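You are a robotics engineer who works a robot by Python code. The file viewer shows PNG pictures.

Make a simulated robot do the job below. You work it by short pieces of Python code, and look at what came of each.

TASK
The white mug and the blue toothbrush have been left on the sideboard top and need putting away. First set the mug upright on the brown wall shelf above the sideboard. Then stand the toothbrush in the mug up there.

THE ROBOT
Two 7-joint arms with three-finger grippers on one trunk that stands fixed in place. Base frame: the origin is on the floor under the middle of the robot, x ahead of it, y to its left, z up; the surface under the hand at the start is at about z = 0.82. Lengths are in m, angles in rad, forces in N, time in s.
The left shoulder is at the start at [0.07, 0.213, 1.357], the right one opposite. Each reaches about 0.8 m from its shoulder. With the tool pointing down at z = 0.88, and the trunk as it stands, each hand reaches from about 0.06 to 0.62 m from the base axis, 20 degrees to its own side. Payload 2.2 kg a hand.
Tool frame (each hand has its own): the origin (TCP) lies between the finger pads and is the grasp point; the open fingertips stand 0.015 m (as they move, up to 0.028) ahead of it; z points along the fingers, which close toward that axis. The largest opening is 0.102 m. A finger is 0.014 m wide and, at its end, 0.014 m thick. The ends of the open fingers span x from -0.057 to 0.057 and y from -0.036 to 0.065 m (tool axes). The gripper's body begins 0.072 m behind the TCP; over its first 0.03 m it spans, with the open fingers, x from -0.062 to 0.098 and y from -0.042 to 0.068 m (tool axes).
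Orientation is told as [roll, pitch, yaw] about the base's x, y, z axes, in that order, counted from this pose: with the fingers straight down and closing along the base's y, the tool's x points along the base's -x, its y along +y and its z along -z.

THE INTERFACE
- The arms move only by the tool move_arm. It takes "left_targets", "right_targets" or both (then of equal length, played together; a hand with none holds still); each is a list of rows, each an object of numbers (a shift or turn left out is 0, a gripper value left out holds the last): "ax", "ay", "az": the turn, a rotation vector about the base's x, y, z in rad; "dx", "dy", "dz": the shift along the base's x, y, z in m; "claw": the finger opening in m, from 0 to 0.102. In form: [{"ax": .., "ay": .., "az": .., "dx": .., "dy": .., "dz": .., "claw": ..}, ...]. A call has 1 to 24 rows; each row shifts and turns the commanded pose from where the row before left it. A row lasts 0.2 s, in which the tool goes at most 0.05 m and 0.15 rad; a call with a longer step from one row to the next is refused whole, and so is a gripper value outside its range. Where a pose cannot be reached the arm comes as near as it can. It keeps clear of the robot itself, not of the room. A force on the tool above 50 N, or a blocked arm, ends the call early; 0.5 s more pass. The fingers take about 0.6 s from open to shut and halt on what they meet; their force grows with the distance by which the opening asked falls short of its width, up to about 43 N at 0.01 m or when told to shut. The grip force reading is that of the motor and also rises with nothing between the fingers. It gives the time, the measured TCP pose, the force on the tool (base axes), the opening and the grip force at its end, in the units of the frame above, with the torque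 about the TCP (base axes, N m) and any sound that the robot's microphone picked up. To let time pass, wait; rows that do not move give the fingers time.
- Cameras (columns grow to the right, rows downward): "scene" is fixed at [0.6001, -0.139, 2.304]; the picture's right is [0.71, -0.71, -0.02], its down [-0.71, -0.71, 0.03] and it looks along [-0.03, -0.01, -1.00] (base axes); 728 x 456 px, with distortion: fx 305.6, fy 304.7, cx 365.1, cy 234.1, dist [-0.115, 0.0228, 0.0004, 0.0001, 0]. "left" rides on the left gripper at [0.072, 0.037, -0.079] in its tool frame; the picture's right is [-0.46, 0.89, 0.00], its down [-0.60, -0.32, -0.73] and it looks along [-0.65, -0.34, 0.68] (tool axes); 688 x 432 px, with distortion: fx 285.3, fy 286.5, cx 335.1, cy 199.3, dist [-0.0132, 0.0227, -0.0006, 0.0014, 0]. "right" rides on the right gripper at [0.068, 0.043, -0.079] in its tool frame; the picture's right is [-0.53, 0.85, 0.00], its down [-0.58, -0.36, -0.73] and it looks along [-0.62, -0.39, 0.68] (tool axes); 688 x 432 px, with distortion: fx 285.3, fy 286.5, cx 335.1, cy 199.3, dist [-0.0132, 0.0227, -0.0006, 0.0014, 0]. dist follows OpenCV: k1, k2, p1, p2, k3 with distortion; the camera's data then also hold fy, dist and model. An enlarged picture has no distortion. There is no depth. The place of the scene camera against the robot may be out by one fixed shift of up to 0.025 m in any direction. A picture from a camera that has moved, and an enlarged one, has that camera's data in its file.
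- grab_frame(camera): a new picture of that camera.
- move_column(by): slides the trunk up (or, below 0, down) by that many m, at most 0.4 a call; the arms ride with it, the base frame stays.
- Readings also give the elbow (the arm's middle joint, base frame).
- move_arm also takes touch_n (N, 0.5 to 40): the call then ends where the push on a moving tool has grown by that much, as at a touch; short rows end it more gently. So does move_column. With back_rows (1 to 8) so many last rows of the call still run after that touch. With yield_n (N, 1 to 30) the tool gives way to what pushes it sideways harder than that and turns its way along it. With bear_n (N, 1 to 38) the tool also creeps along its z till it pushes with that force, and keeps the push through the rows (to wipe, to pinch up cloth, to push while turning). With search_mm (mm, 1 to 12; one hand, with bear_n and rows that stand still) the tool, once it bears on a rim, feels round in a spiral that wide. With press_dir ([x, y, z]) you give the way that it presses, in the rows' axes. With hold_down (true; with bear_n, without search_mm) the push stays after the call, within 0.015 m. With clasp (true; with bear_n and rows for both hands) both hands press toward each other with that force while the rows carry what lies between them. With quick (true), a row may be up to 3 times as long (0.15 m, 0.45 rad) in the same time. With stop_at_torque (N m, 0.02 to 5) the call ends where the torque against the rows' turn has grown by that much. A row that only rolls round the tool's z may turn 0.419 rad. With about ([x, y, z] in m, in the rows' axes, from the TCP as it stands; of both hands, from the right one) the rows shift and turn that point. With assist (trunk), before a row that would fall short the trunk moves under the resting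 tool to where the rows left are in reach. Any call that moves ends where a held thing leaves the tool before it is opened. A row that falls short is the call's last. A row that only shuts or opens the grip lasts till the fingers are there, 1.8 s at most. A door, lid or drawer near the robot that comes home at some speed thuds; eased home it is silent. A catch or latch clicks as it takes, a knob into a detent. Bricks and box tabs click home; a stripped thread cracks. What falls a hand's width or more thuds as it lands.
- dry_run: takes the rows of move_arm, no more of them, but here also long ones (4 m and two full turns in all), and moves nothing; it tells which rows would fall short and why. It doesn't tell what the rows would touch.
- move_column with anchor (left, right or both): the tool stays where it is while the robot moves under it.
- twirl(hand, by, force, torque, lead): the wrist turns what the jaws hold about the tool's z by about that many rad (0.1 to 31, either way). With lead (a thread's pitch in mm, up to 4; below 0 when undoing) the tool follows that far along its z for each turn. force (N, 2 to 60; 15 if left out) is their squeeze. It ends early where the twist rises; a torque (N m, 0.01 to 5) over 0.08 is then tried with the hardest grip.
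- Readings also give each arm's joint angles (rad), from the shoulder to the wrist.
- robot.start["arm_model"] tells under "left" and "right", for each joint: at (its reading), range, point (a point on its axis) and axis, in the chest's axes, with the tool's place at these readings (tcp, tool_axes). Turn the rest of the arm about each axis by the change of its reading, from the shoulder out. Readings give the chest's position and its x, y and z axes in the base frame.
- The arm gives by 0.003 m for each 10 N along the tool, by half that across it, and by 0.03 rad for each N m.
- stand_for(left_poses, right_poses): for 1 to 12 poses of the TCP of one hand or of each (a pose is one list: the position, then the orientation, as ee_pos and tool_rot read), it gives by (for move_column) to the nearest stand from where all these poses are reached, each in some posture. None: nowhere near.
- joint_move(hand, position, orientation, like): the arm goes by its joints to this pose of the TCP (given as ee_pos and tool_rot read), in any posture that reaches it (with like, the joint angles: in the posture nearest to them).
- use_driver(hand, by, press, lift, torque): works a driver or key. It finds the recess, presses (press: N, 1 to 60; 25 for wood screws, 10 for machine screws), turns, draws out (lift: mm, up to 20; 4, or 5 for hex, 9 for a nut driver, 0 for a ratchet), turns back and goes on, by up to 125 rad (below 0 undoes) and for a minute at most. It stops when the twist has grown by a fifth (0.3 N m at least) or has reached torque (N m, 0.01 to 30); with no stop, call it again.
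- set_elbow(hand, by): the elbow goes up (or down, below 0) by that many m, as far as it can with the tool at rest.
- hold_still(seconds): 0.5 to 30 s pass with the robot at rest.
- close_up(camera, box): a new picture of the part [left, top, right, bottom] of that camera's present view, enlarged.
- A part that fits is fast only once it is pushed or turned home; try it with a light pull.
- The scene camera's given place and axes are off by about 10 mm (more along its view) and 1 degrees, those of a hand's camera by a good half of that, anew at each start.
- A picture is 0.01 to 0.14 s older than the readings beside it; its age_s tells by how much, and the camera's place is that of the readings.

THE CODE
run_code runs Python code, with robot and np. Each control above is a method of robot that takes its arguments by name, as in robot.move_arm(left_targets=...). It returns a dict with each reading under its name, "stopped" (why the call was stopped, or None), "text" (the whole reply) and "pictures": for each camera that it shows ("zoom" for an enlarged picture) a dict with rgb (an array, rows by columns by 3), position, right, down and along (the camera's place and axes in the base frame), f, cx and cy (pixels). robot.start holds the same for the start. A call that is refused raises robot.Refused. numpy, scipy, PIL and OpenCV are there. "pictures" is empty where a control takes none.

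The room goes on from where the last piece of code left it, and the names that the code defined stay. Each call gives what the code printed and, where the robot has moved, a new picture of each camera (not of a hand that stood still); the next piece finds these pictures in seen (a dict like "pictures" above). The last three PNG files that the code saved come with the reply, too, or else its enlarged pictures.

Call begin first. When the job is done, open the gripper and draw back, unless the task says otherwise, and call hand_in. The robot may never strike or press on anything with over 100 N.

Request:
begin()

```text
The code runs in /workdir/runs/start0.
time: 0.0
left_ee_pos: [0.2791, 0.0591, 1.5724]
left_tool_rot: [0.0, 0.0, 0.0]
left_wrist_force: [-0.6, 0.1, -0.1]
left_torque: [-0.04, -0.01, -0.01]
left_finger_gap: 0.0997
left_gripper_force: 0.0
left_joint angles: [2.882, 0.262, -1.902, 1.265, -0.367, 2.011, -2.07]
left_elbow: [0.1568, 0.2653, 1.6418]
right_ee_pos: [0.2929, -0.1917, 1.4911]
right_tool_rot: [0.0, 0.001, -0.001]
right_wrist_force: [-1.0, -0.2, 0.3]
right_torque: [0.03, 0.0, 0.01]
right_finger_gap: 0.0996
right_gripper_force: 0.1
right_joint angles: [-0.077, 2.485, 0.885, 1.77, -0.48, 1.833, -2.299]
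right_elbow: [0.1063, -0.3773, 1.608]
trunk travel left (down, up): [-0.895, 0.045]
chest position: [-0.0002, -0.0004, 1.3575]
chest axes: [[1.0, 0.0, 0.0], [0.0, 1.0, 0.0], [0.0, 0.0, 1.0]]
at 0 s; pictures: scene, right, left
```

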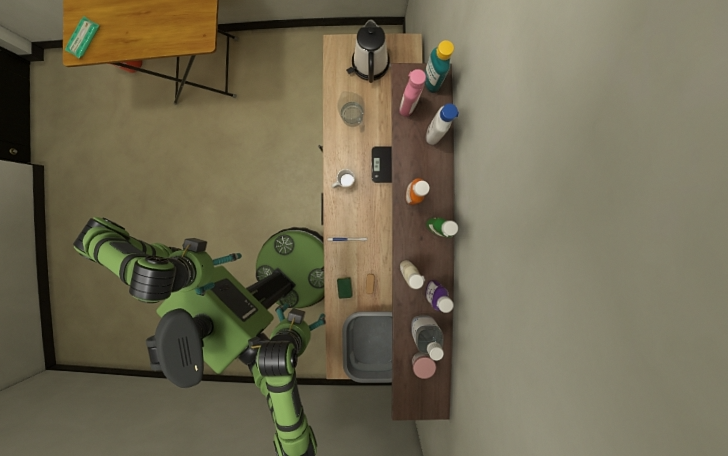

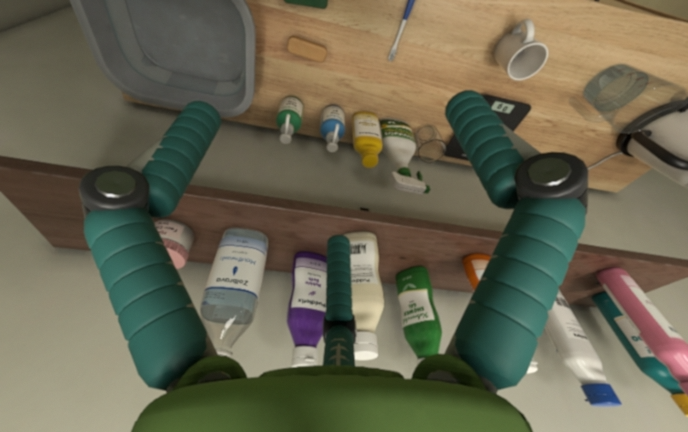

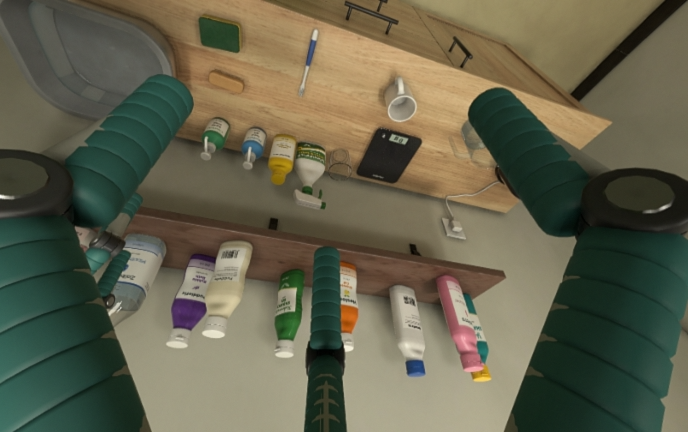

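```python
import cv2, json
from PIL import Image
st=robot.start
print(st.keys())
for k,p in st['pictures'].items():
    print(k,{a:(np.round(b,4).tolist() if not isinstance(b,(str,type(None))) else b) for a,b in p.items() if a!='rgb'})
print(st['arm_model'])
z=robot.close_up(camera='scene',box=[300,130,480,310])
Image.fromarray(z['pictures']['zoom']['rgb']).save('a.png')
print({a:b for a,b in z['pictures']['zoom'].items() if a!='rgb'})
z2=robot.close_up(camera='scene',box=[300,20,480,200])
Image.fromarray(z2['pictures']['zoom']['rgb']).save('b.png')
z3=robot.close_up(camera='scene',box=[300,250,480,430])
Image.fromarray(z3['pictures']['zoom']['rgb']).save('c.png')
```

```text
dict_keys(['stopped', 'text', 'time', 'left_ee_pos', 'left_tool_rot', 'left_wrist_force', 'left_torque', 'left_finger_gap', 'left_gripper_force', 'left_joint angles', 'left_elbow', 'right_ee_pos', 'right_tool_rot', 'right_wrist_force', 'right_torque', 'right_finger_gap', 'right_gripper_force', 'right_joint angles', 'right_elbow', 'trunk travel left (down, up)', 'chest position', 'chest axes', 'pictures', 'arm_model'])
scene {'position': [0.6001, -0.139, 2.304], 'right': [0.707, -0.707, -0.0155], 'down': [-0.7064, -0.7071, 0.0328], 'along': [-0.0341, -0.0122, -0.9993], 'f': 305.6, 'cx': 365.1, 'cy': 234.1, 'fy': 304.7, 'dist': [-0.115, 0.0228, 0.0004, 0.0001, 0.0], 'model': 'radial', 'age_s': 0.023}
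right {'position': [0.2241, -0.15, 1.5695], 'right': [0.536, 0.8442, 0.0016], 'down': [0.5747, -0.3663, 0.7319], 'along': [0.6184, -0.3913, -0.6815], 'f': 285.3, 'cx': 335.1, 'cy': 199.3, 'fy': 286.5, 'dist': [-0.0132, 0.0227, -0.0006, 0.0014, 0.0], 'model': 'radial', 'age_s': 0.037}
left {'position': [0.2074, 0.0967, 1.6494], 'right': [0.4637, 0.886, -0.001], 'down': [0.6042, -0.3153, 0.7318], 'along': [0.648, -0.34, -0.6816], 'f': 285.3, 'cx': 335.1, 'cy': 199.3, 'fy': 286.5, 'dist': [-0.0132, 0.0227, -0.0006, 0.0014, 0.0], 'model': 'radial', 'age_s': 0.05}
{'left': {'at': [2.88154, 0.26197, -1.90154, 1.26589, -0.36652, 2.00992, -2.07031], 'range': [[-1.15192, 2.96706], [-0.40143, 2.56563], [-2.56563, 2.56563], [0.03491, 2.51327], [-2.86234, 2.86234], [-2.00713, 2.00713], [-3.00197, 3.00197]], 'point': [[0.07, 0.1463, 0.0], [0.07, 0.2133, 0.0], [0.0925, 0.2367, 0.0844], [0.1557, 0.2652, 0.2859], [0.198, 0.2095, 0.3482], [0.2801, 0.0592, 0.4289], [0.2801, 0.0591, 0.3739]], 'axis': [[0.0, -1.0, 0.0], [-0.9664, 0.0, 0.2571], [-0.2483, -0.259, -0.9334], [0.8924, 0.3137, -0.3244], [-0.434, 0.7936, -0.4264], [0.8774, 0.4797, -0.0003], [-0.0004, 0.0014, 1.0]], 'slides': [False, False, False, False, False, False, False], 'tcp': [0.2802, 0.0589, 0.2154], 'tool_axes': [[-1.0, -0.0008, -0.0004], [-0.0008, 1.0, -0.0014], [0.0004, -0.0014, -1.0]]}, 'right': {'at': [-0.07732, 2.48448, 0.88488, 1.76889, -0.47927, 1.83242, -2.29912], 'range': [[-1.15192, 2.96706], [-0.40143, 2.56563], [-2.56563, 2.56563], [0.03491, 2.51327], [-2.86234, 2.86234], [-2.00713, 2.00713], [-3.00197, 3.00197]], 'point': [[0.07, -0.1462, 0.0], [0.07, -0.2133, 0.0], [0.0756, -0.2685, 0.0714], [0.1077, -0.3799, 0.2502], [0.1704, -0.3294, 0.2979], [0.2922, -0.1929, 0.3469], [0.2921, -0.1929, 0.2919]], 'axis': [[0.0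, -1.0, 0.0], [-0.997, 0.0, 0.0772], [0.0611, -0.6108, 0.7894], [-0.7416, 0.5016, 0.4455], [0.6429, 0.7209, 0.2586], [-0.7463, 0.6656, 0.0001], [-0.0001, 0.0, -1.0]], 'slides': [False, False, False, False, False, False, False], 'tcp': [0.2921, -0.1929, 0.1334], 'tool_axes': [[-1.0, -0.0001, 0.0001], [-0.0001, 1.0, 0.0], [-0.0001, 0.0, -1.0]]}}
{'position': array([ 0.6001, -0.139 ,  2.304 ]), 'right': array([ 0.707 , -0.707 , -0.0155]), 'down': array([-0.7064, -0.7071,  0.0328]), 'along': array([-0.0341, -0.0122, -0.9993]), 'f': 746.5, 'cx': 300.3, 'cy': 262.9, 'age_s': 0.023}
at 0 s; pictures: a.png, b.png, c.png
```

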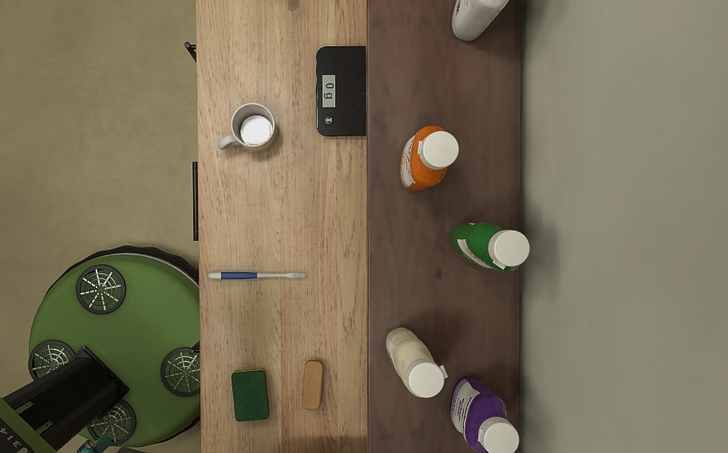

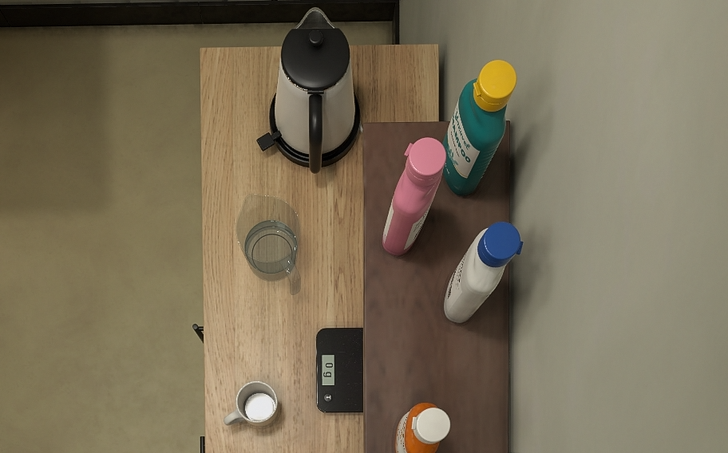

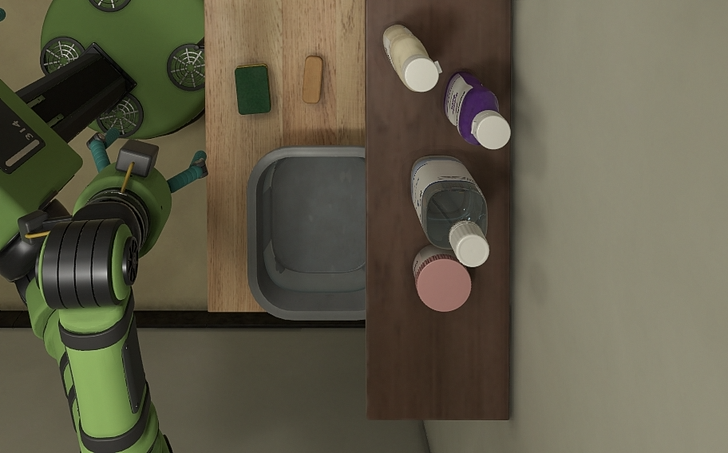

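```python
def K(p): return np.array([[p['f'],0,p['cx']],[0,p.get('fy',p['f']),p['cy']],[0,0,1.]])
def Rm(p): return np.array([p['right'],p['down'],p['along']],float)
def D(p): return np.array(p.get('dist',[0,0,0,0,0]),float)
def ray(p,uv):
    n=cv2.undistortPoints(np.array([[uv]],float),K(p),D(p))[0,0]
    d=Rm(p).T@np.array([n[0],n[1],1.]); return np.array(p['position'],float),d/np.linalg.norm(d)
def onz(p,uv,z):
    o,d=ray(p,uv); return o+d*(z-o[2])/d[2]
def proj(p,X):
    X=np.atleast_2d(np.array(X,float)); Xc=(X-np.array(p['position']))@Rm(p).T
    return cv2.projectPoints(Xc,np.zeros(3),np.zeros(3),K(p),D(p))[0][:,0]
def tri(obs):
    A=np.zeros((3,3));b=np.zeros(3);rs=[]
    for p,uv in obs:
        o,d=ray(p,uv);M=np.eye(3)-np.outer(d,d);A+=M;b+=M@o;rs.append((o,M))
    X=np.linalg.solve(A,b); return X,[round(float(np.linalg.norm(M@(X-o))),4) for o,M in rs]
s2=2**-.5
U=np.array([s2,-s2,0]);V=np.array([s2,s2,0]);Z=np.array([0,0,1.])
def uvz(X): X=np.array(X);return np.round(np.array([X@U,X@V,X[2]]),4)
def W(u,v,z): return u*U+v*V+z*Z
np.set_printoptions(precision=4,suppress=True)
P0=st['pictures'];S=P0['scene'];L=P0['left'];R=P0['right']
za,zb,zc=[x['pictures']['zoom'] for x in (z,z2,z3)]
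for n,o in {'mug rim':[(za,(253,126)),(L,(402,108)),(R,(528,62))],
 'brush head':[(za,(305,275)),(L,(302,95)),(R,(391,60))],
 'brush tail':[(za,(209,276)),(L,(317,29))],
 'shelf corner front':[(zb,(363,123)),(L,(505,271))],
 'green cap':[(za,(511,248)),(L,(284,354))],
 'blue cap':[(zb,(502,240)),(L,(416,372)),(R,(603,400))],
 'cream cap':[(za,(427,380)),(L,(214,334)),(R,(366,355))],
 'sponge':[(za,(250,395)),(L,(219,34))],
 }.items():
    X,e=tri(o);print(n,X,uvz(X),e)
a=robot.close_up(camera='left',box=[270,10,450,150]);Image.fromarray(a['pictures']['zoom']['rgb']).save('a.png')
b=robot.close_up(camera='left',box=[170,190,520,400]);Image.fromarray(b['pictures']['zoom']['rgb']).save('b.png')
c=robot.close_up(camera='scene',box=[315,160,375,200]);Image.fromarray(c['pictures']['zoom']['rgb']).save('c.png')
```

```text
mug rim [0.6688 0.0767 0.9127] [0.4187 0.5271 0.9127] [0.0091, 0.0084, 0.0053]
brush head [ 0.5367 -0.184   0.83  ] [0.5096 0.2495 0.83  ] [0.0044, 0.0068, 0.0034]
brush tail [ 0.4004 -0.0521  0.8301] [0.3199 0.2463 0.8301] [0.0055, 0.0055]
shelf corner front [1.0457 0.1924 1.265 ] [0.6034 0.8755 1.265 ] [0.0121, 0.0121]
green cap [ 0.746  -0.3042  1.4778] [0.7426 0.3124 1.4778] [0.0032, 0.0032]
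blue cap [ 0.97   -0.0831  1.4859] [0.7447 0.6271 1.4859] [0.0083, 0.0073, 0.0053]
cream cap [ 0.5798 -0.3374  1.4742] [0.6486 0.1714 1.4742] [0.0039, 0.0067, 0.0098]
sponge [ 0.2919 -0.2746  0.8503] [0.4006 0.0122 0.8503] [0.0067, 0.0067]
at 0 s; pictures: a.png, b.png, c.png
```

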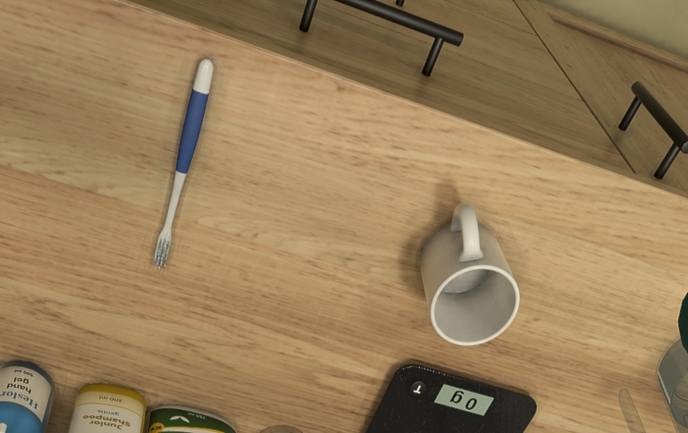

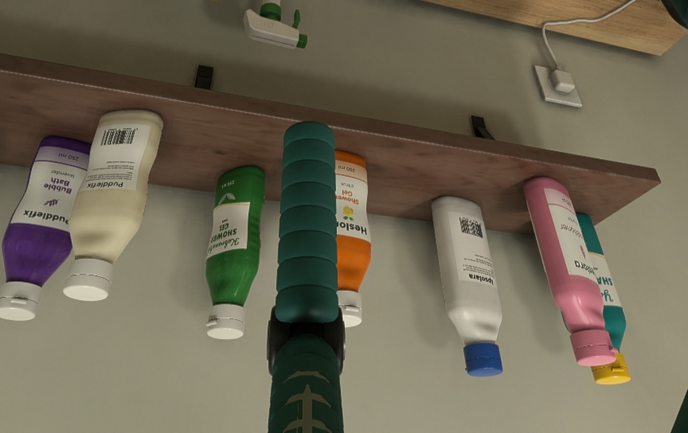

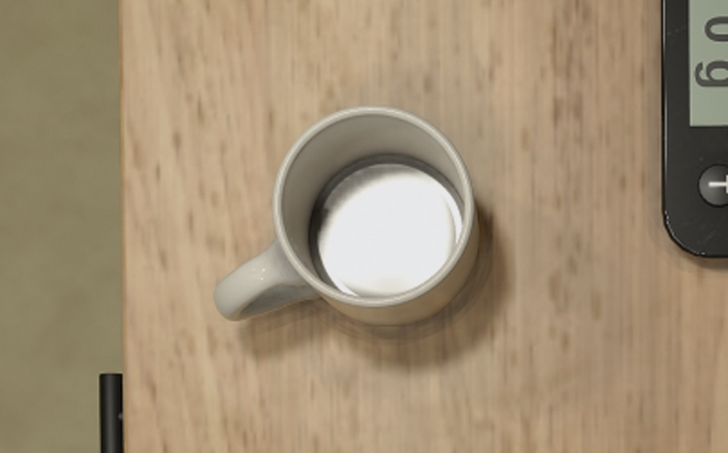

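```python
from scipy.spatial.transform import Rotation as Rot
R0=np.diag([-1.,1,-1])
def rpy2R(r): return Rot.from_euler('xyz',r).as_matrix()@R0
def R2rpy(Rr): return Rot.from_matrix(Rr@R0.T).as_euler('xyz')
def rv(v): return Rot.from_rotvec(np.array(v,float)).as_matrix()
for n,p,uv in [('end front',zc,(367,418)),('end back',zc,(511,418)),('far front',zb,(363,123)),('far back',zb,(510,121)),('pink jar base',zc,(436,270)),('cream base',za,(402,345)),('orange base',za,(418,165)),('green base',za,(470,240))]:
    print(n,uvz(onz(p,uv,1.29)))
for n,p,uv in [('table front',za,(198,100)),('table front',za,(200,440)),('tub',zc,(250,230)),('scale',za,(316,130)),('jug',zb,(272,250))]:
    print(n,uvz(onz(p,uv,.82)))
zm=c['pictures']['zoom']
for uv in [(274,205),(473,205),(373,106),(373,306),(216,302)]:
    print(uvz(onz(zm,uv,.912)))
M=np.array([0.669,0.077,0.885])
for hand,sh in (('left',np.array([.07,.213,0])),('right',np.array([.07,-.213,0]))):
    d=M-sh;d[2]=0;d/=np.linalg.norm(d)
    for tilt in (0,8,12,16,20,25,30,35):
        Rr=rv(np.cross(d,Z)*np.radians(tilt))@R0
        r=robot.stand_for(**{hand+'_poses':[list(M)+list(R2rpy(Rr))]})
        print(hand,tilt,Rr[:,2].round(2),r['text'])
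```

```text
end front [ 0.6026 -0.3662  1.29  ]
end back [ 0.8099 -0.364   1.29  ]
far front [0.5944 0.8728 1.29  ]
far back [0.8018 0.8738 1.29  ]
pink jar base [ 0.7008 -0.1483  1.29  ]
cream base [0.6454 0.1811 1.29  ]
orange base [0.6658 0.4252 1.29  ]
green base [0.7366 0.3239 1.29  ]
table front [0.2971 0.5999 0.82  ]
table front [ 0.2981 -0.0787  0.82  ]
tub [ 0.3928 -0.2856  0.82  ]
scale [0.5307 0.5404 0.82  ]
jug [0.4384 0.8671 0.82  ]
[0.372  0.5374 0.912 ]
[0.4534 0.5372 0.912 ]
[0.4126 0.5775 0.912 ]
[0.4125 0.4962 0.912 ]
[0.3481 0.4979 0.912 ]
left 0 [ 0.  0. -1.] by: None
left 8 [ 0.14 -0.03 -0.99] by: None
left 12 [ 0.2  -0.05 -0.98] by: None
left 16 [ 0.27 -0.06 -0.96] by: None
left 20 [ 0.33 -0.08 -0.94] by: -0.2
left 25 [ 0.41 -0.09 -0.91] by: -0.3
left 30 [ 0.49 -0.11 -0.87] by: -0.3
left 35 [ 0.56 -0.13 -0.82] by: -0.3
right 0 [ 0.  0. -1.] by: None
right 8 [ 0.13  0.06 -0.99] by: None
right 12 [ 0.19  0.09 -0.98] by: None
right 16 [ 0.25  0.12 -0.96] by: None
right 20 [ 0.31  0.15 -0.94] by: None
right 25 [ 0.38  0.18 -0.91] by: None
right 30 [ 0.45  0.22 -0.87] by: None
right 35 [ 0.52  0.25 -0.82] by: -0.3
at 0 s; pictures: scene
```

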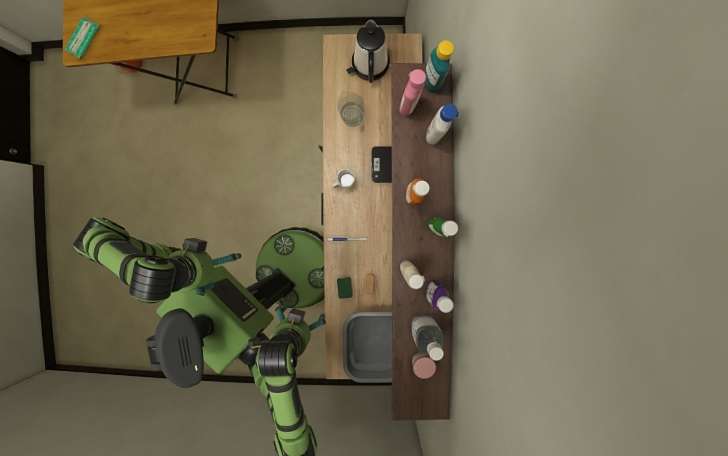

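```python
from scipy.optimize import least_squares
AM=st['arm_model']
def fk(hand,q,cz=1.3575,pts=False):
    m=AM[hand];Rr=np.eye(3);t=np.zeros(3);P=[]
    for i in range(7):
        a=np.array(m['axis'][i]);a/=np.linalg.norm(a);p=np.array(m['point'][i])
        P.append(Rr@p+t+[0,0,cz])
        Ri=rv(a*(q[i]-m['at'][i]));t=t+Rr@(p-Ri@p);Rr=Rr@Ri
    pos=Rr@np.array(m['tcp'])+t+[0,0,cz];T=Rr@np.array(m['tool_axes']).T
    return (pos,T,np.array(P)) if pts else (pos,T)
for q4 in (0.035,0.1,0.2,0.3,0.5,0.7):
    q=np.array(AM['left']['at']);q[3]=q4
    p,T,P=fk('left',q,pts=True);print(q4,np.linalg.norm(P[5]-P[1]))
def ik(hand,pos,Rr,cz,q0,w=0.002):
    rg=np.array(AM[hand]['range']);q0=np.clip(q0,rg[:,0]+1e-3,rg[:,1]-1e-3)
    def f(q):
        p,T=fk(hand,q,cz);return np.r_[p-pos,0.3*Rot.from_matrix(T@Rr.T).as_rotvec(),w*(q-q0)]
    s=least_squares(f,q0,bounds=(rg[:,0],rg[:,1]));return s.x,np.linalg.norm(s.fun[:6])
r=robot.dry_run(left_targets=[{'dx':0.2,'dy':0.0,'dz':-0.1}]);print(r)
r=robot.dry_run(left_targets=[{'dx':0.2,'dy':0.0,'dz':-0.3},{'dz':-0.12},{'dx':0.1},{'dx':0.02},{'dx':0.02},{'dx':0.02},{'dx':0.02}]);print(r['text'])
```

```text
0.035 0.5809508469244217
0.1 0.5821815308460735
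0.2 0.5828758730802146
0.3 0.5821156025800867
0.5 0.5762425085754609
0.7 0.5646212151436751
{'stopped': None, 'text': 'every row is in reach', 'every row is in reach': '', 'pictures': {}}
left hand would fall short: row 6, 7 (row 6: the arm is stretched; short by 0.009 m and 0.0 rad; no clear posture reaches the last pose from here; it does with the tool turned by [0.0, -0.524, 0.0] rad about the base axes; with assist the robot looks for a place from which the rows are in reach)
at 0 s; pictures: scene
```

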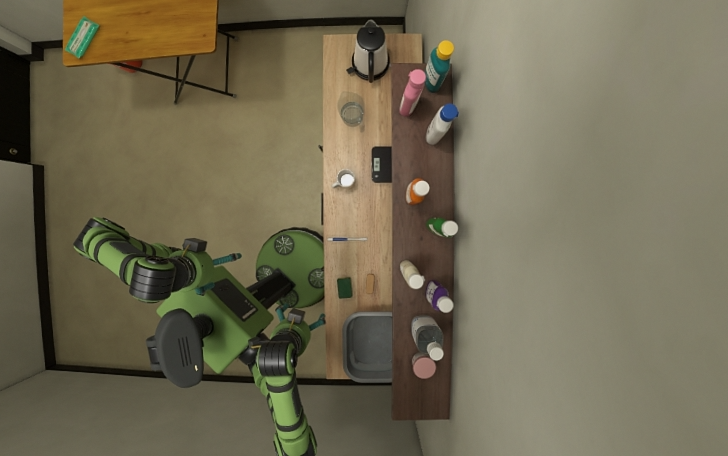

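```python
state=dict(st)
def upd(r):
    state.update({k:v for k,v in r.items() if k not in('pictures',)});return r
def pose(h): return np.array(state[h+'_ee_pos'],float),rpy2R(state[h+'_tool_rot'])
def rows_to(p0,Ra,p1,Rb,step=0.03,astep=0.1,claw=None,n=None):
    dp=np.array(p1)-p0;w=Rot.from_matrix(Rb@Ra.T).as_rotvec()
    n=n or max(1,int(np.ceil(max(np.linalg.norm(dp)/step,np.linalg.norm(w)/astep))))
    row=dict(dx=dp[0]/n,dy=dp[1]/n,dz=dp[2]/n,ax=w[0]/n,ay=w[1]/n,az=w[2]/n)
    row={k:float(v) for k,v in row.items()}
    if claw is not None: row['claw']=claw
    return [dict(row) for _ in range(n)]
def show(h):
    p,Rr=pose(h)
    print(h,'uvz',uvz(p),'rpy',np.round(state[h+'_tool_rot'],3),'F',state[h+'_wrist_force'],'T',state[h+'_torque'],'gap',state[h+'_finger_gap'],'gf',state[h+'_gripper_force'],'q',state[h+'_joint angles'],'elb',uvz(state[h+'_elbow']),'cz',state['chest position'][2],'stop',state['stopped'])
def dry(h,wps):
    p,Rr=pose(h);rows=[]
    for p1,R1 in wps:
        rows+=rows_to(p,Rr,p1,R1,n=1);p,Rr=np.array(p1),R1
    return robot.dry_run(**{h+'_targets':rows})['text']
def goto(h,p1,R1=None,step=0.03,astep=0.1,claw=None,**kw):
    p,Rr=pose(h);R1=Rr if R1 is None else R1
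    rows=rows_to(p,Rr,p1,R1,step,astep,claw)
    for i in range(0,len(rows),24):
        r=upd(robot.move_arm(**{h+'_targets':rows[i:i+24]},**kw))
        if r['stopped']: print('STOP',r['text']);break
    show(h);e=np.linalg.norm(pose(h)[0]-p1)
    if e>0.004: print('pos err',e, r['text'][:300])
    return r
def Ryaw(a): return rv([0,0,a])@R0
def save(p,n): Image.fromarray(p['rgb']).save(n)
def grab(cam): return robot.grab_frame(camera=cam)['pictures'][cam]
def zoom(cam,box): return robot.close_up(camera=cam,box=[int(x) for x in box])['pictures']['zoom']
t=W(0.43,-0.20,1.50)
print(dry('right',[(t,Ryaw(-0.3))]))
goto('right',t,Ryaw(-0.3))
```

```text
right hand would fall short: row 1 (row 1: joint 2, 6 at its end (1 is at the shoulder); short by 0.037 m and 0.035 rad; another posture of the arm reaches the last pose; with assist the robot looks for a place from which the rows are in reach)
right uvz [ 0.4195 -0.1647  1.4977] rpy [ 0.002  0.    -0.254] F [-0.2, -0.8, 0.6] T [-0.01, -0.02, 0.0] gap 0.0996 gf 0.0 q [0.656, 2.555, -0.157, 1.721, -0.623, 2.014, -2.936] elb [ 0.2287 -0.3116  1.5699] cz 1.3579 stop None
pos err 0.036906943054113774 time: 2.5
left_ee_pos: [0.2795, 0.0588, 1.5723]
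left_tool_rot: [0.0, 0.0, 0.0]
left_wrist_force: [-0.3, -0.4, 0.7]
left_torque: [0.0, 0.03, -0.01]
left_finger_gap: 0.0997
left_gripper_force: 0.1
left_joint angles: [2.882, 0.262, -1.901, 1.269, -0.367, 2.009, -2.07]
left_elbow: [0.1568, 0.2653, 1.641
at 2 s; pictures: scene, right
```

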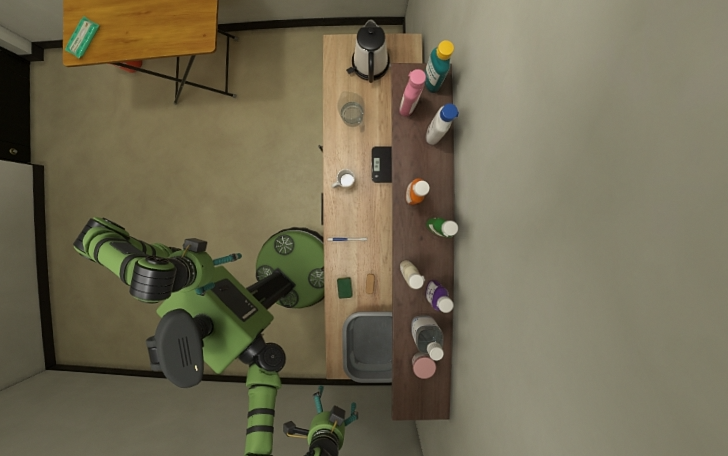

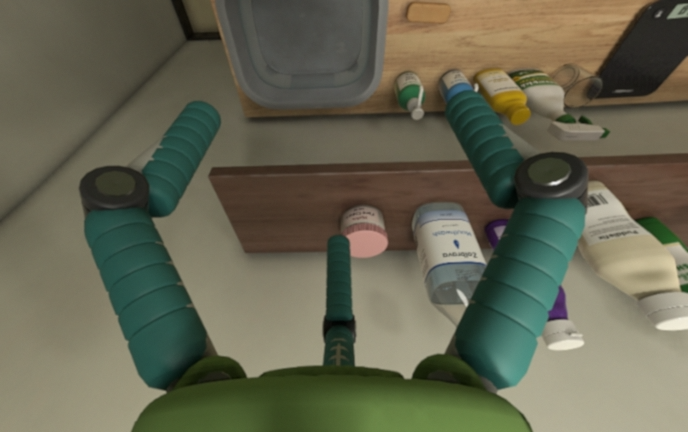

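```python
def go(h,p1,R1=None,**kw):
    R1=pose(h)[1] if R1 is None else R1
    t=dry(h,[(p1,R1)])
    if 'every row' not in t: print('NOT MOVED:',t);return None
    return goto(h,p1,R1,**kw)
e1=zoom('right',[190,140,410,280]);save(e1,'a.png')
go('right',W(0.50,-0.20,1.40),Ryaw(-0.1))
e2f=grab('right')
```

```text
NOT MOVED: right hand would fall short: row 1 (row 1: joint 6, 7 at its end (1 is at the shoulder); short by 0.012 m and 0.017 rad; another posture of the arm reaches the last pose; with assist the robot looks for a place from which the rows are in reach)
at 2 s; pictures: scene, a.png
```

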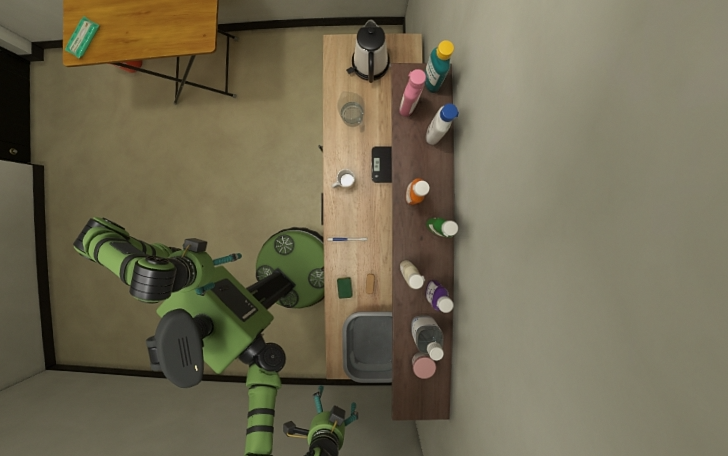

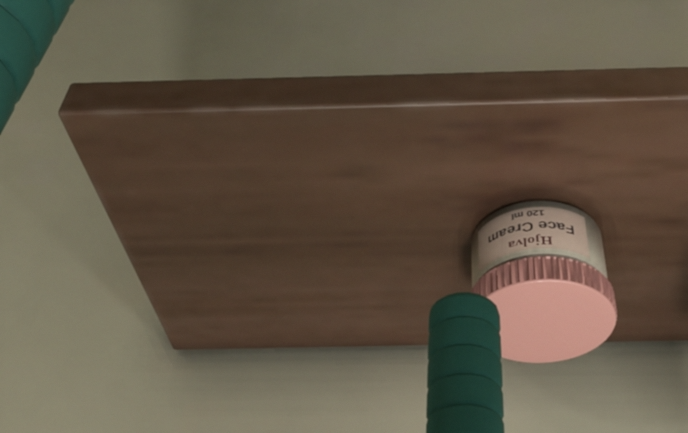

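```python
for n,o in {'end front':[(zc,(367,418)),(e1,(60,114))],'end back':[(zc,(511,418)),(e1,(175,348))],'jar top':[(zc,(443,285)),(e1,(547,321))]}.items():
    X,e=tri(o);print(n,uvz(X),e)
go('right',W(0.48,-0.16,1.40),Ryaw(-0.55))
e2=zoom('right',[200,60,540,280]);save(e2,'a.png')
```

```text
end front [ 0.6015 -0.3525  1.2917] [0.0104, 0.0104]
end back [ 0.811  -0.3591  1.2791] [0.0102, 0.0102]
jar top [ 0.6969 -0.1352  1.3422] [0.0091, 0.0091]
right uvz [ 0.4803 -0.159   1.3986] rpy [-0.001 -0.004 -0.553] F [-0.5, 0.3, 0.6] T [-0.03, 0.03, -0.02] gap 0.0996 gf 0.0 q [0.709, 2.328, -0.328, 1.906, -0.86, 1.812, -2.56] elb [ 0.2819 -0.3415  1.5251] cz 1.3573 stop None
at 4 s; pictures: scene, right, a.png
```

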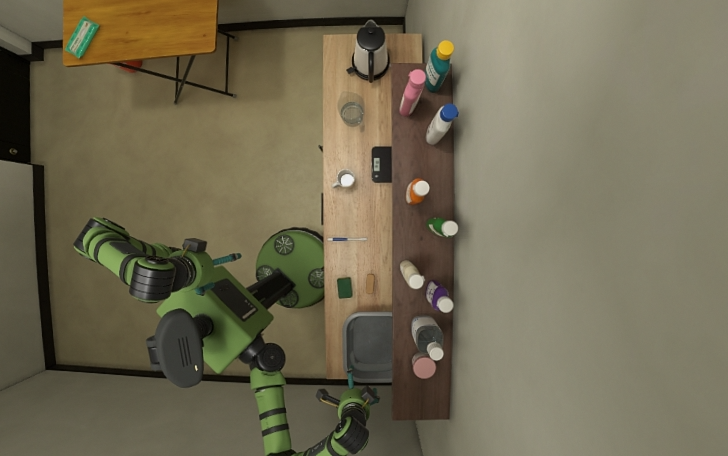

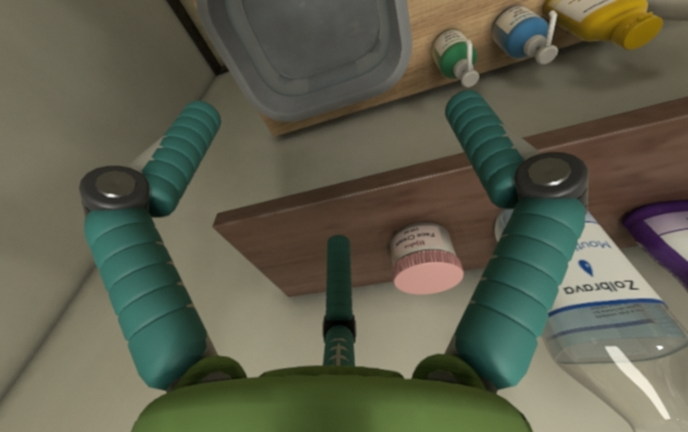

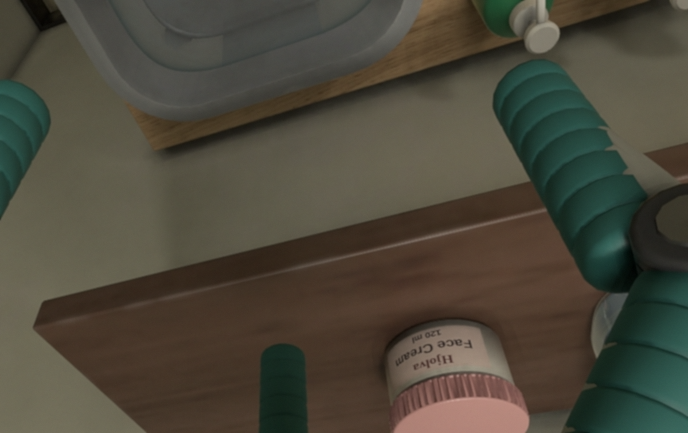

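```python
e2f=seen['right']
for n,o in {'end front':[(e2,(34,326)),(e1,(60,114))],'end front low':[(e2,(43,301)),(e1,(71,85))],'end back':[(e2f,(289,295)),(e1,(175,348))],'jar top':[(e2f,(429,277)),(e1,(547,321))]}.items():
    X,e=tri(o);print(n,uvz(X),e)
for uv in [(60,114),(300,108),(680,98)]: print(uvz(onz(e1,uv,1.29)))
for uv in [(34,326),(300,265),(540,209)]: print(uvz(onz(e2,uv,1.29)))
go('right',W(0.40,-0.12,1.42),Ryaw(-0.55))
dL=np.array([0.669-.07,0.077-.213,0]);dL/=np.linalg.norm(dL)
print(np.degrees(np.arctan2(dL[1],dL[0])))
print(dry('left',[(np.array([.45,.14,1.25]),Ryaw(0.3))]))
```

```text
end front [ 0.5998 -0.3439  1.2857] [0.001, 0.001]
end front low [ 0.5997 -0.3444  1.2669] [0.0005, 0.0005]
end back [ 0.7977 -0.3463  1.2808] [0.0009, 0.0009]
jar top [ 0.696  -0.1288  1.3356] [0.0012, 0.0012]
[ 0.5972 -0.3414  1.29  ]
[ 0.5973 -0.2359  1.29  ]
[ 0.5971 -0.0715  1.29  ]
[ 0.5941 -0.3388  1.29  ]
[ 0.5949 -0.1869  1.29  ]
[ 0.595  -0.0772  1.29  ]
right uvz [ 0.4005 -0.1212  1.4211] rpy [-0.004  0.    -0.552] F [0.4, -1.2, 0.0] T [-0.03, 0.01, -0.02] gap 0.1001 gf 0.1 q [0.756, 2.4, -0.131, 2.087, -0.644, 1.847, -2.327] elb [ 0.2568 -0.339   1.5362] cz 1.3578 stop None
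-12.791862591780177
every row is in reach
at 5 s; pictures: scene, right
```

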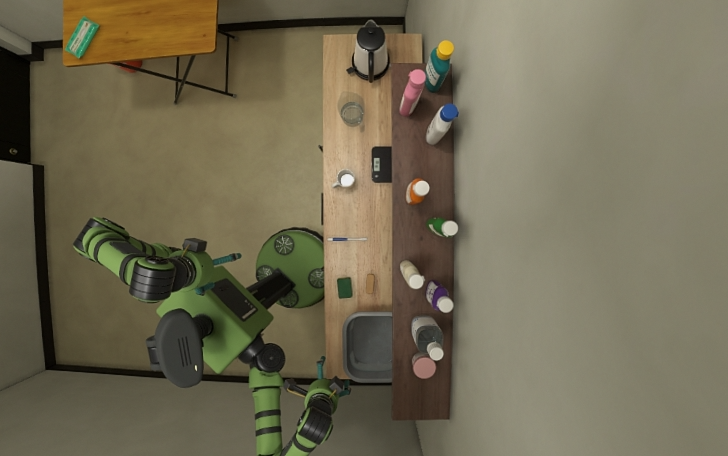

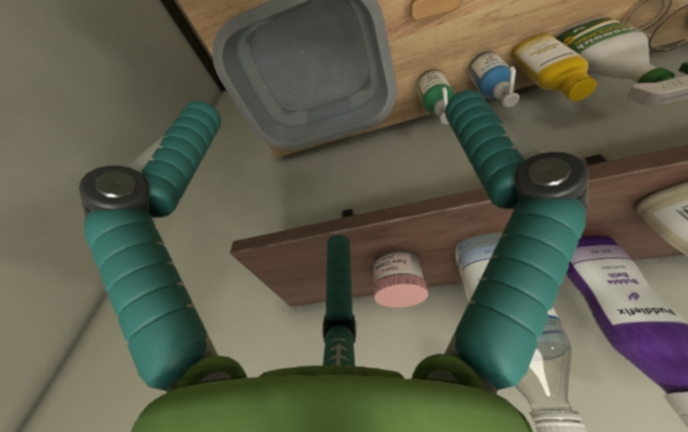

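```python
r=upd(robot.move_column(by=-0.2));show('left');show('right')
def Rlean(yaw,d,tilt): return rv(np.cross(d,Z)*np.radians(tilt))@Ryaw(yaw)
go('left',np.array([.50,.13,1.10]),Rlean(np.radians(12),dL,0))
m1=grab('left')
```

```text
left uvz [0.1561 0.2391 1.3728] rpy [0. 0. 0.] F [0.6, 0.5, -0.2] T [0.01, -0.02, -0.03] gap 0.0997 gf 0.1 q [2.882, 0.262, -1.901, 1.265, -0.367, 2.011, -2.07] elb [-0.0769  0.298   1.4433] cz 1.1578 stop None
right uvz [ 0.3991 -0.1218  1.221 ] rpy [-0.002  0.    -0.552] F [0.1, -0.2, -0.2] T [0.0, -0.01, 0.02] gap 0.0997 gf 0.1 q [0.756, 2.4, -0.131, 2.084, -0.644, 1.848, -2.328] elb [ 0.2545 -0.3381  1.3368] cz 1.1578 stop None
left uvz [0.2636 0.4493 1.1015] rpy [-0.001  0.001  0.213] F [-0.1, 0.2, 0.5] T [0.04, 0.04, 0.0] gap 0.0997 gf 0.1 q [2.318, 0.408, -2.206, 1.47, -0.86, 1.417, -2.15] elb [-0.0161  0.4258  1.3386] cz 1.1568 stop None
pos err 0.004555216789572087 time: 11.4
left_ee_pos: [0.5041, 0.1313, 1.1015]
left_tool_rot: [-0.001, 0.001, 0.213]
left_wrist_force: [-0.1, 0.2, 0.5]
left_torque: [0.04, 0.04, 0.0]
left_finger_gap: 0.0997
left_gripper_force: 0.1
left_joint angles: [2.318, 0.408, -2.206, 1.47, -0.86, 1.417, -2.15]
left_elbow: [0.2897, 0.3125, 1
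at 11 s; pictures: scene, right, left
```

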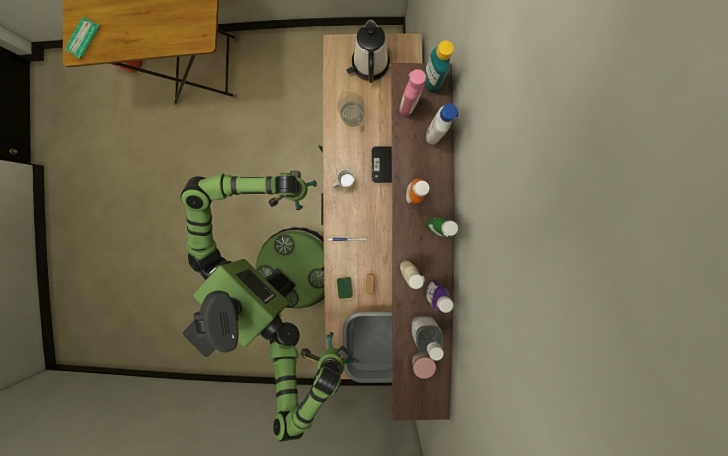

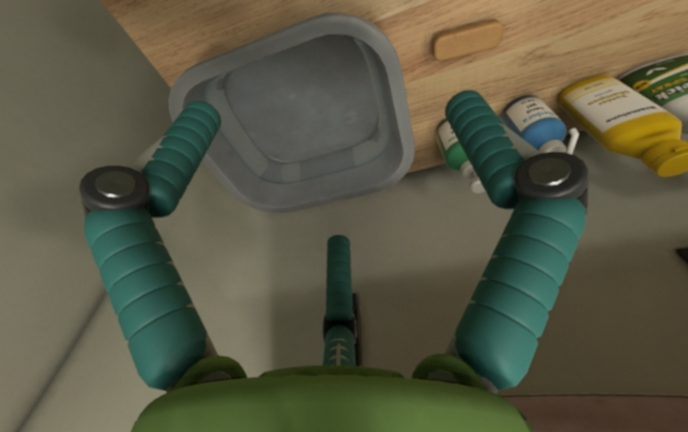

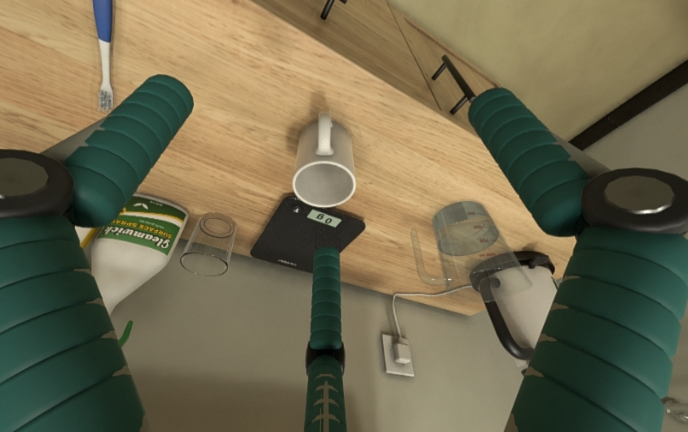

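```python
views={'left':[],'right':[]}
def snap(h):
    r=robot.grab_frame(camera=h);p=dict(r['pictures'][h])
    rr=upd(robot.hold_still(seconds=0.5))
    r=robot.grab_frame(camera=h);p=dict(r['pictures'][h]);p['tp'],p['tR']=pose(h);views[h].append(p);return p
snap('left')
for pos,yaw,tilt in [((.55,.12,1.03),12,0),((.52,.02,1.05),50,0),((.52,.22,1.05),-25,0),((.50,.13,1.05),12,-15),((.58,.11,1.08),12,12),((.63,.09,1.0),12,13)]:
    if go('left',np.array(pos),Rlean(np.radians(yaw),dL,tilt)) is not None: snap('left')
im=np.vstack([np.hstack([cv2.resize(views['left'][min(i+j,len(views['left'])-1)]['rgb'],(516,324)) for j in range(3)]) for i in (1,4)])
Image.fromarray(im).save('a.png')
```

```text
left uvz [0.3043 0.4698 1.0294] rpy [ 0.    -0.001  0.204] F [0.1, 0.0, -1.1] T [0.0, -0.07, -0.02] gap 0.0997 gf 0.0 q [2.091, 0.335, -2.169, 1.316, -0.981, 1.344, -2.176] elb [0.0284 0.439  1.288 ] cz 1.1585 stop None
pos err 0.004014971979976958 time: 13.1
left_ee_pos: [0.5474, 0.117, 1.0294]
left_tool_rot: [0.0, -0.001, 0.204]
left_wrist_force: [0.1, 0.0, -1.1]
left_torque: [0.0, -0.07, -0.02]
left_finger_gap: 0.0997
left_gripper_force: 0.0
left_joint angles: [2.091, 0.335, -2.169, 1.316, -0.981, 1.344, -2.176]
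left_elbow: [0.3305, 0.2903,
left uvz [0.3504 0.383  1.0501] rpy [ 0.003 -0.002  0.873] F [0.4, -0.3, 0.5] T [0.01, 0.01, -0.02] gap 0.0997 gf 0.0 q [2.175, 0.098, -2.196, 1.281, -0.812, 1.314, -1.388] elb [0.0764 0.3881 1.3126] cz 1.1572 stop None
left uvz [0.2133 0.5225 1.0489] rpy [-0.009  0.006 -0.436] F [-0.6, 0.3, -0.7] T [0.02, 0.03, 0.03] gap 0.0997 gf 0.1 q [2.114, 0.67, -2.061, 1.503, -1.134, 1.48, -2.871] elb [-0.062   0.4778  1.277 ] cz 1.1577 stop None
left uvz [0.2625 0.4457 1.0517] rpy [0.12  0.237 0.219] F [-0.2, 0.1, -0.4] T [-0.01, 0.02, -0.01] gap 0.0997 gf 0.1 q [2.072, 0.325, -2.108, 1.248, -0.878, 1.648, -2.194] elb [0.0371 0.4393 1.2831] cz 1.1573 stop None
left uvz [0.332  0.4877 1.0788] rpy [-0.091 -0.193  0.222] F [0.6, 0.5, 0.0] T [-0.04, -0.01, 0.02] gap 0.0997 gf 0.1 q [2.136, 0.375, -2.066, 1.328, -1.115, 1.292, -2.115] elb [0.0153 0.4434 1.3021] cz 1.1573 stop None
left uvz [0.3821 0.5076 0.9998] rpy [-0.096 -0.202  0.223] F [-0.2, 0.1, -0.4] T [-0.03, -0.01, -0.04] gap 0.0997 gf 0.1 q [1.929, 0.229, -2.101, 1.072, -1.154, 1.178, -2.201] elb [0.0692 0.4364 1.2461] cz 1.1568 stop None
at 27 s; pictures: scene, left, a.png
```

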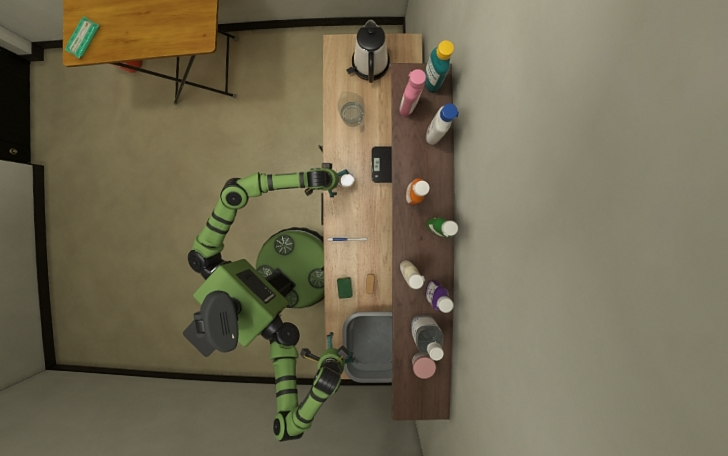

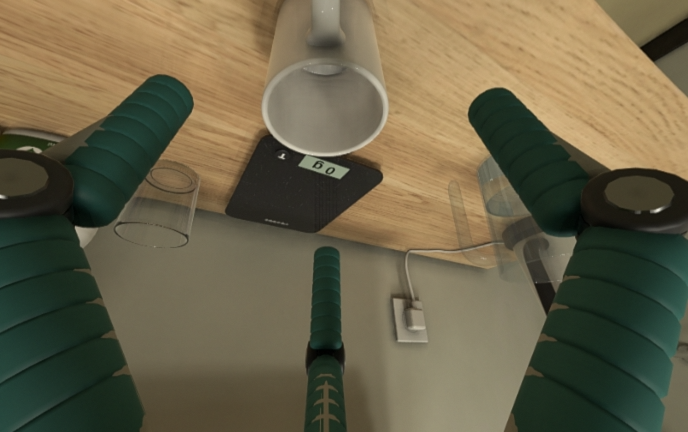

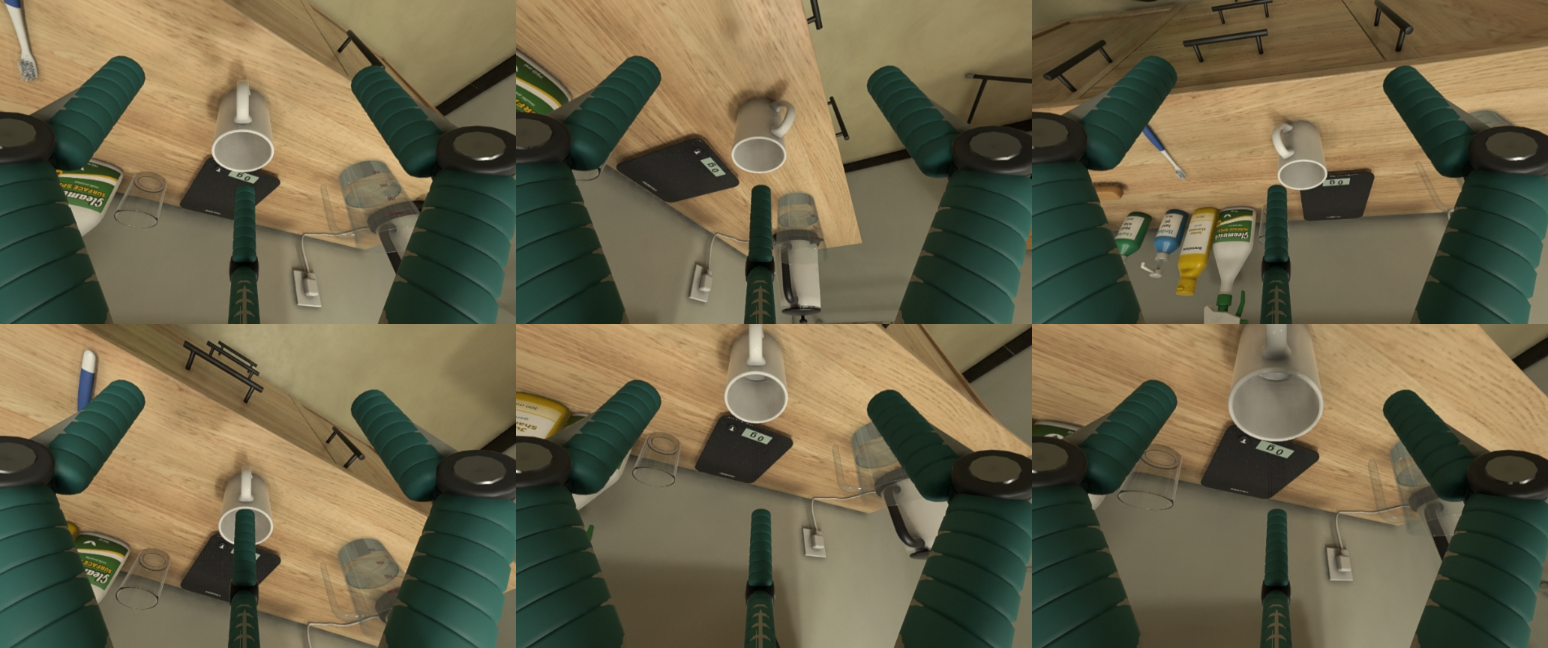

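```python
def corr(p,x):
    q=dict(p);Rc=Rm(p)
    q['position']=np.array(p['position'])+Rc.T@x[:3]
    Rn=rv(x[3:6])@Rc;q['right'],q['down'],q['along']=Rn;return q
def matches(vs):
    sift=cv2.SIFT_create(4000,contrastThreshold=0.01);F=[]
    for p in vs:
        g=cv2.cvtColor(p['rgb'],cv2.COLOR_RGB2GRAY);hsv=cv2.cvtColor(p['rgb'],cv2.COLOR_RGB2HSV)
        m=((hsv[...,0]>65)&(hsv[...,0]<100)&(hsv[...,1]>60)).astype(np.uint8);m=cv2.dilate(m,np.ones((15,15)))
        g2=cv2.resize(g,None,fx=2,fy=2,interpolation=cv2.INTER_CUBIC)
        k,d=sift.detectAndCompute(g2,cv2.resize(1-m,None,fx=2,fy=2,interpolation=cv2.INTER_NEAREST))
        F.append(((np.array([x.pt for x in k])+.5)/2-.5,d))
    out=[];bf=cv2.BFMatcher()
    for i in range(len(vs)):
        for j in range(i+1,len(vs)):
            mm=[a for a,b in bf.knnMatch(F[i][1],F[j][1],k=2) if a.distance<.72*b.distance]
            a=np.array([F[i][0][m.queryIdx] for m in mm]);b=np.array([F[j][0][m.trainIdx] for m in mm])
            if len(a)<5: continue
            ok=np.linalg.norm(a-b,axis=1)>4
            if ok.sum()<5: continue
            n=lambda p,u:np.c_[cv2.undistortPoints(u[:,None].astype(float),K(p),D(p))[:,0],np.ones(len(u))]
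            out.append((i,j,n(vs[i],a[ok]),n(vs[j],b[ok])))
    return out
def epi(vs,ms,x,ret=False):
    res=[];Xs=[]
    C=[corr(p,x) for p in vs]
    for i,j,a,b in ms:
        da=a@Rm(C[i]);db=b@Rm(C[j]);t=C[j]['position']-C[i]['position']
        na=np.cross(t,db);nb=np.cross(t,da)
        e=np.sum(da*na,1)/np.sqrt(np.sum((na@Rm(C[i]).T)[:,:2]**2,1)+np.sum((nb@Rm(C[j]).T)[:,:2]**2,1))*285
        res.append(e)
        if ret:
            c_=np.cross(da,db);s=np.sum(na*c_,1)/np.sum(c_*c_,1);Xs.append(C[i]['position']+da*s[:,None])
    return (np.concatenate(res),np.vstack(Xs)) if ret else np.concatenate(res)
def calib(h):
    vs=views[h];ms=matches(vs);print([(i,j,len(a)) for i,j,a,b in ms])
    s=least_squares(lambda x:np.r_[epi(vs,ms,x),x[:3]/0.008,x[3:]/0.012],np.zeros(6),loss='cauchy',f_scale=.7,x_scale=0.01)
    e0=epi(vs,ms,np.zeros(6));e,X=epi(vs,ms,s.x,True)
    print(s.x,np.median(abs(e0)),np.median(abs(e)))
    g=(abs(e)<1)&(abs(X[:,2]-.82)<.02);print('table z',np.percentile(X[g,2],[25,50,75]),g.sum())
    return s.x
cal={'left':calib('left')}
a=zoom('left',[240,0,420,170]);save(a,'a.png')
```

```text
[(0, 1, 619), (0, 2, 203), (0, 3, 207), (0, 4, 661), (0, 5, 467), (0, 6, 202), (1, 2, 187), (1, 3, 146), (1, 4, 640), (1, 5, 482), (1, 6, 282), (2, 3, 56), (2, 4, 184), (2, 5, 244), (2, 6, 139), (3, 4, 159), (3, 5, 102), (3, 6, 48), (4, 5, 440), (4, 6, 184), (5, 6, 541)]
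[-0.0003 -0.002   0.0119 -0.0012 -0.0139 -0.004 ] 1.1187006843240905 0.4294196965419261
table z [0.8102 0.8157 0.8224] 3900
at 27 s; pictures: a.png
```

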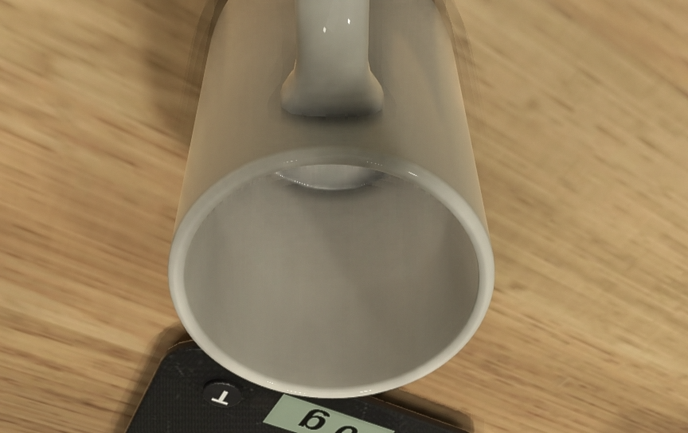

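```python
from scipy.ndimage import map_coordinates
def circ(cn,r,n=48,ax=Z):
    a=np.linspace(0,2*np.pi,n,endpoint=False);e1_=np.cross(ax,[0,1,0]);e1_/=np.linalg.norm(e1_);e2_=np.cross(ax,e1_)
    return np.array(cn)+r*(np.cos(a)[:,None]*e1_+np.sin(a)[:,None]*e2_)
def overlay(p,curves,scale=2,box=None):
    im=cv2.resize(p['rgb'],None,fx=scale,fy=scale,interpolation=cv2.INTER_CUBIC)
    for cv_ in curves:
        for uv in proj(p,cv_):
            if abs(uv).max()<5000: cv2.circle(im,(int(round((uv[0]+.5)*scale-.5)),int(round((uv[1]+.5)*scale-.5))),1,(255,0,0),-1)
    if box: im=im[box[1]*scale:box[3]*scale,box[0]*scale:box[2]*scale]
    return im
VL=[corr(p,cal['left']) for p in views['left']]
aL=corr(a,cal['left'])
def fitrim(obs,x0):
    def f(x):
        out=[]
        for p,uvs in obs:
            for uv in uvs:
                X=onz(p,uv,x[2]);out.append(np.linalg.norm(X[:2]-x[:2])-x[3])
        return out
    s=least_squares(f,x0,x_scale=.01);return s.x,np.abs(s.fun).max()
k=688/516
obs=[(aL,[(169,275),(494,275),(332,398),(330,147)]),(VL[0],[(292.5,184),(356,185),(324,207),(324,161.5)]),
(VL[2],[((732-516)*k,154*k),((786-516)*k,155*k),((759-516)*k,173*k),((759-516)*k,137*k)]),
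(VL[3],[((1278-1032)*k,173*k),((1327-1032)*k,174*k),((1302-1032)*k,190*k),((1302-1032)*k,158*k)]),
(VL[5],[((725-516)*k,(397-324)*k),((788-516)*k,(398-324)*k),((756-516)*k,(423-324)*k),((756-516)*k,(370-324)*k)])]
rim,e=fitrim(obs,[.669,.077,.912,.04]);print(rim,e,uvz(rim[:3]))
ims=[overlay(VL[i],[circ(rim[:3],rim[3]),circ([rim[0],rim[1],.816],rim[3])],3,[230,0,430,260]) for i in (0,2,3,6)]
Image.fromarray(np.hstack(ims)).save('a.png')
```

```text
[0.6703 0.0762 0.9131 0.0399] 0.00447449524299446 [0.4201 0.5279 0.9131]
at 27 s; pictures: none, as the robot has not moved
```

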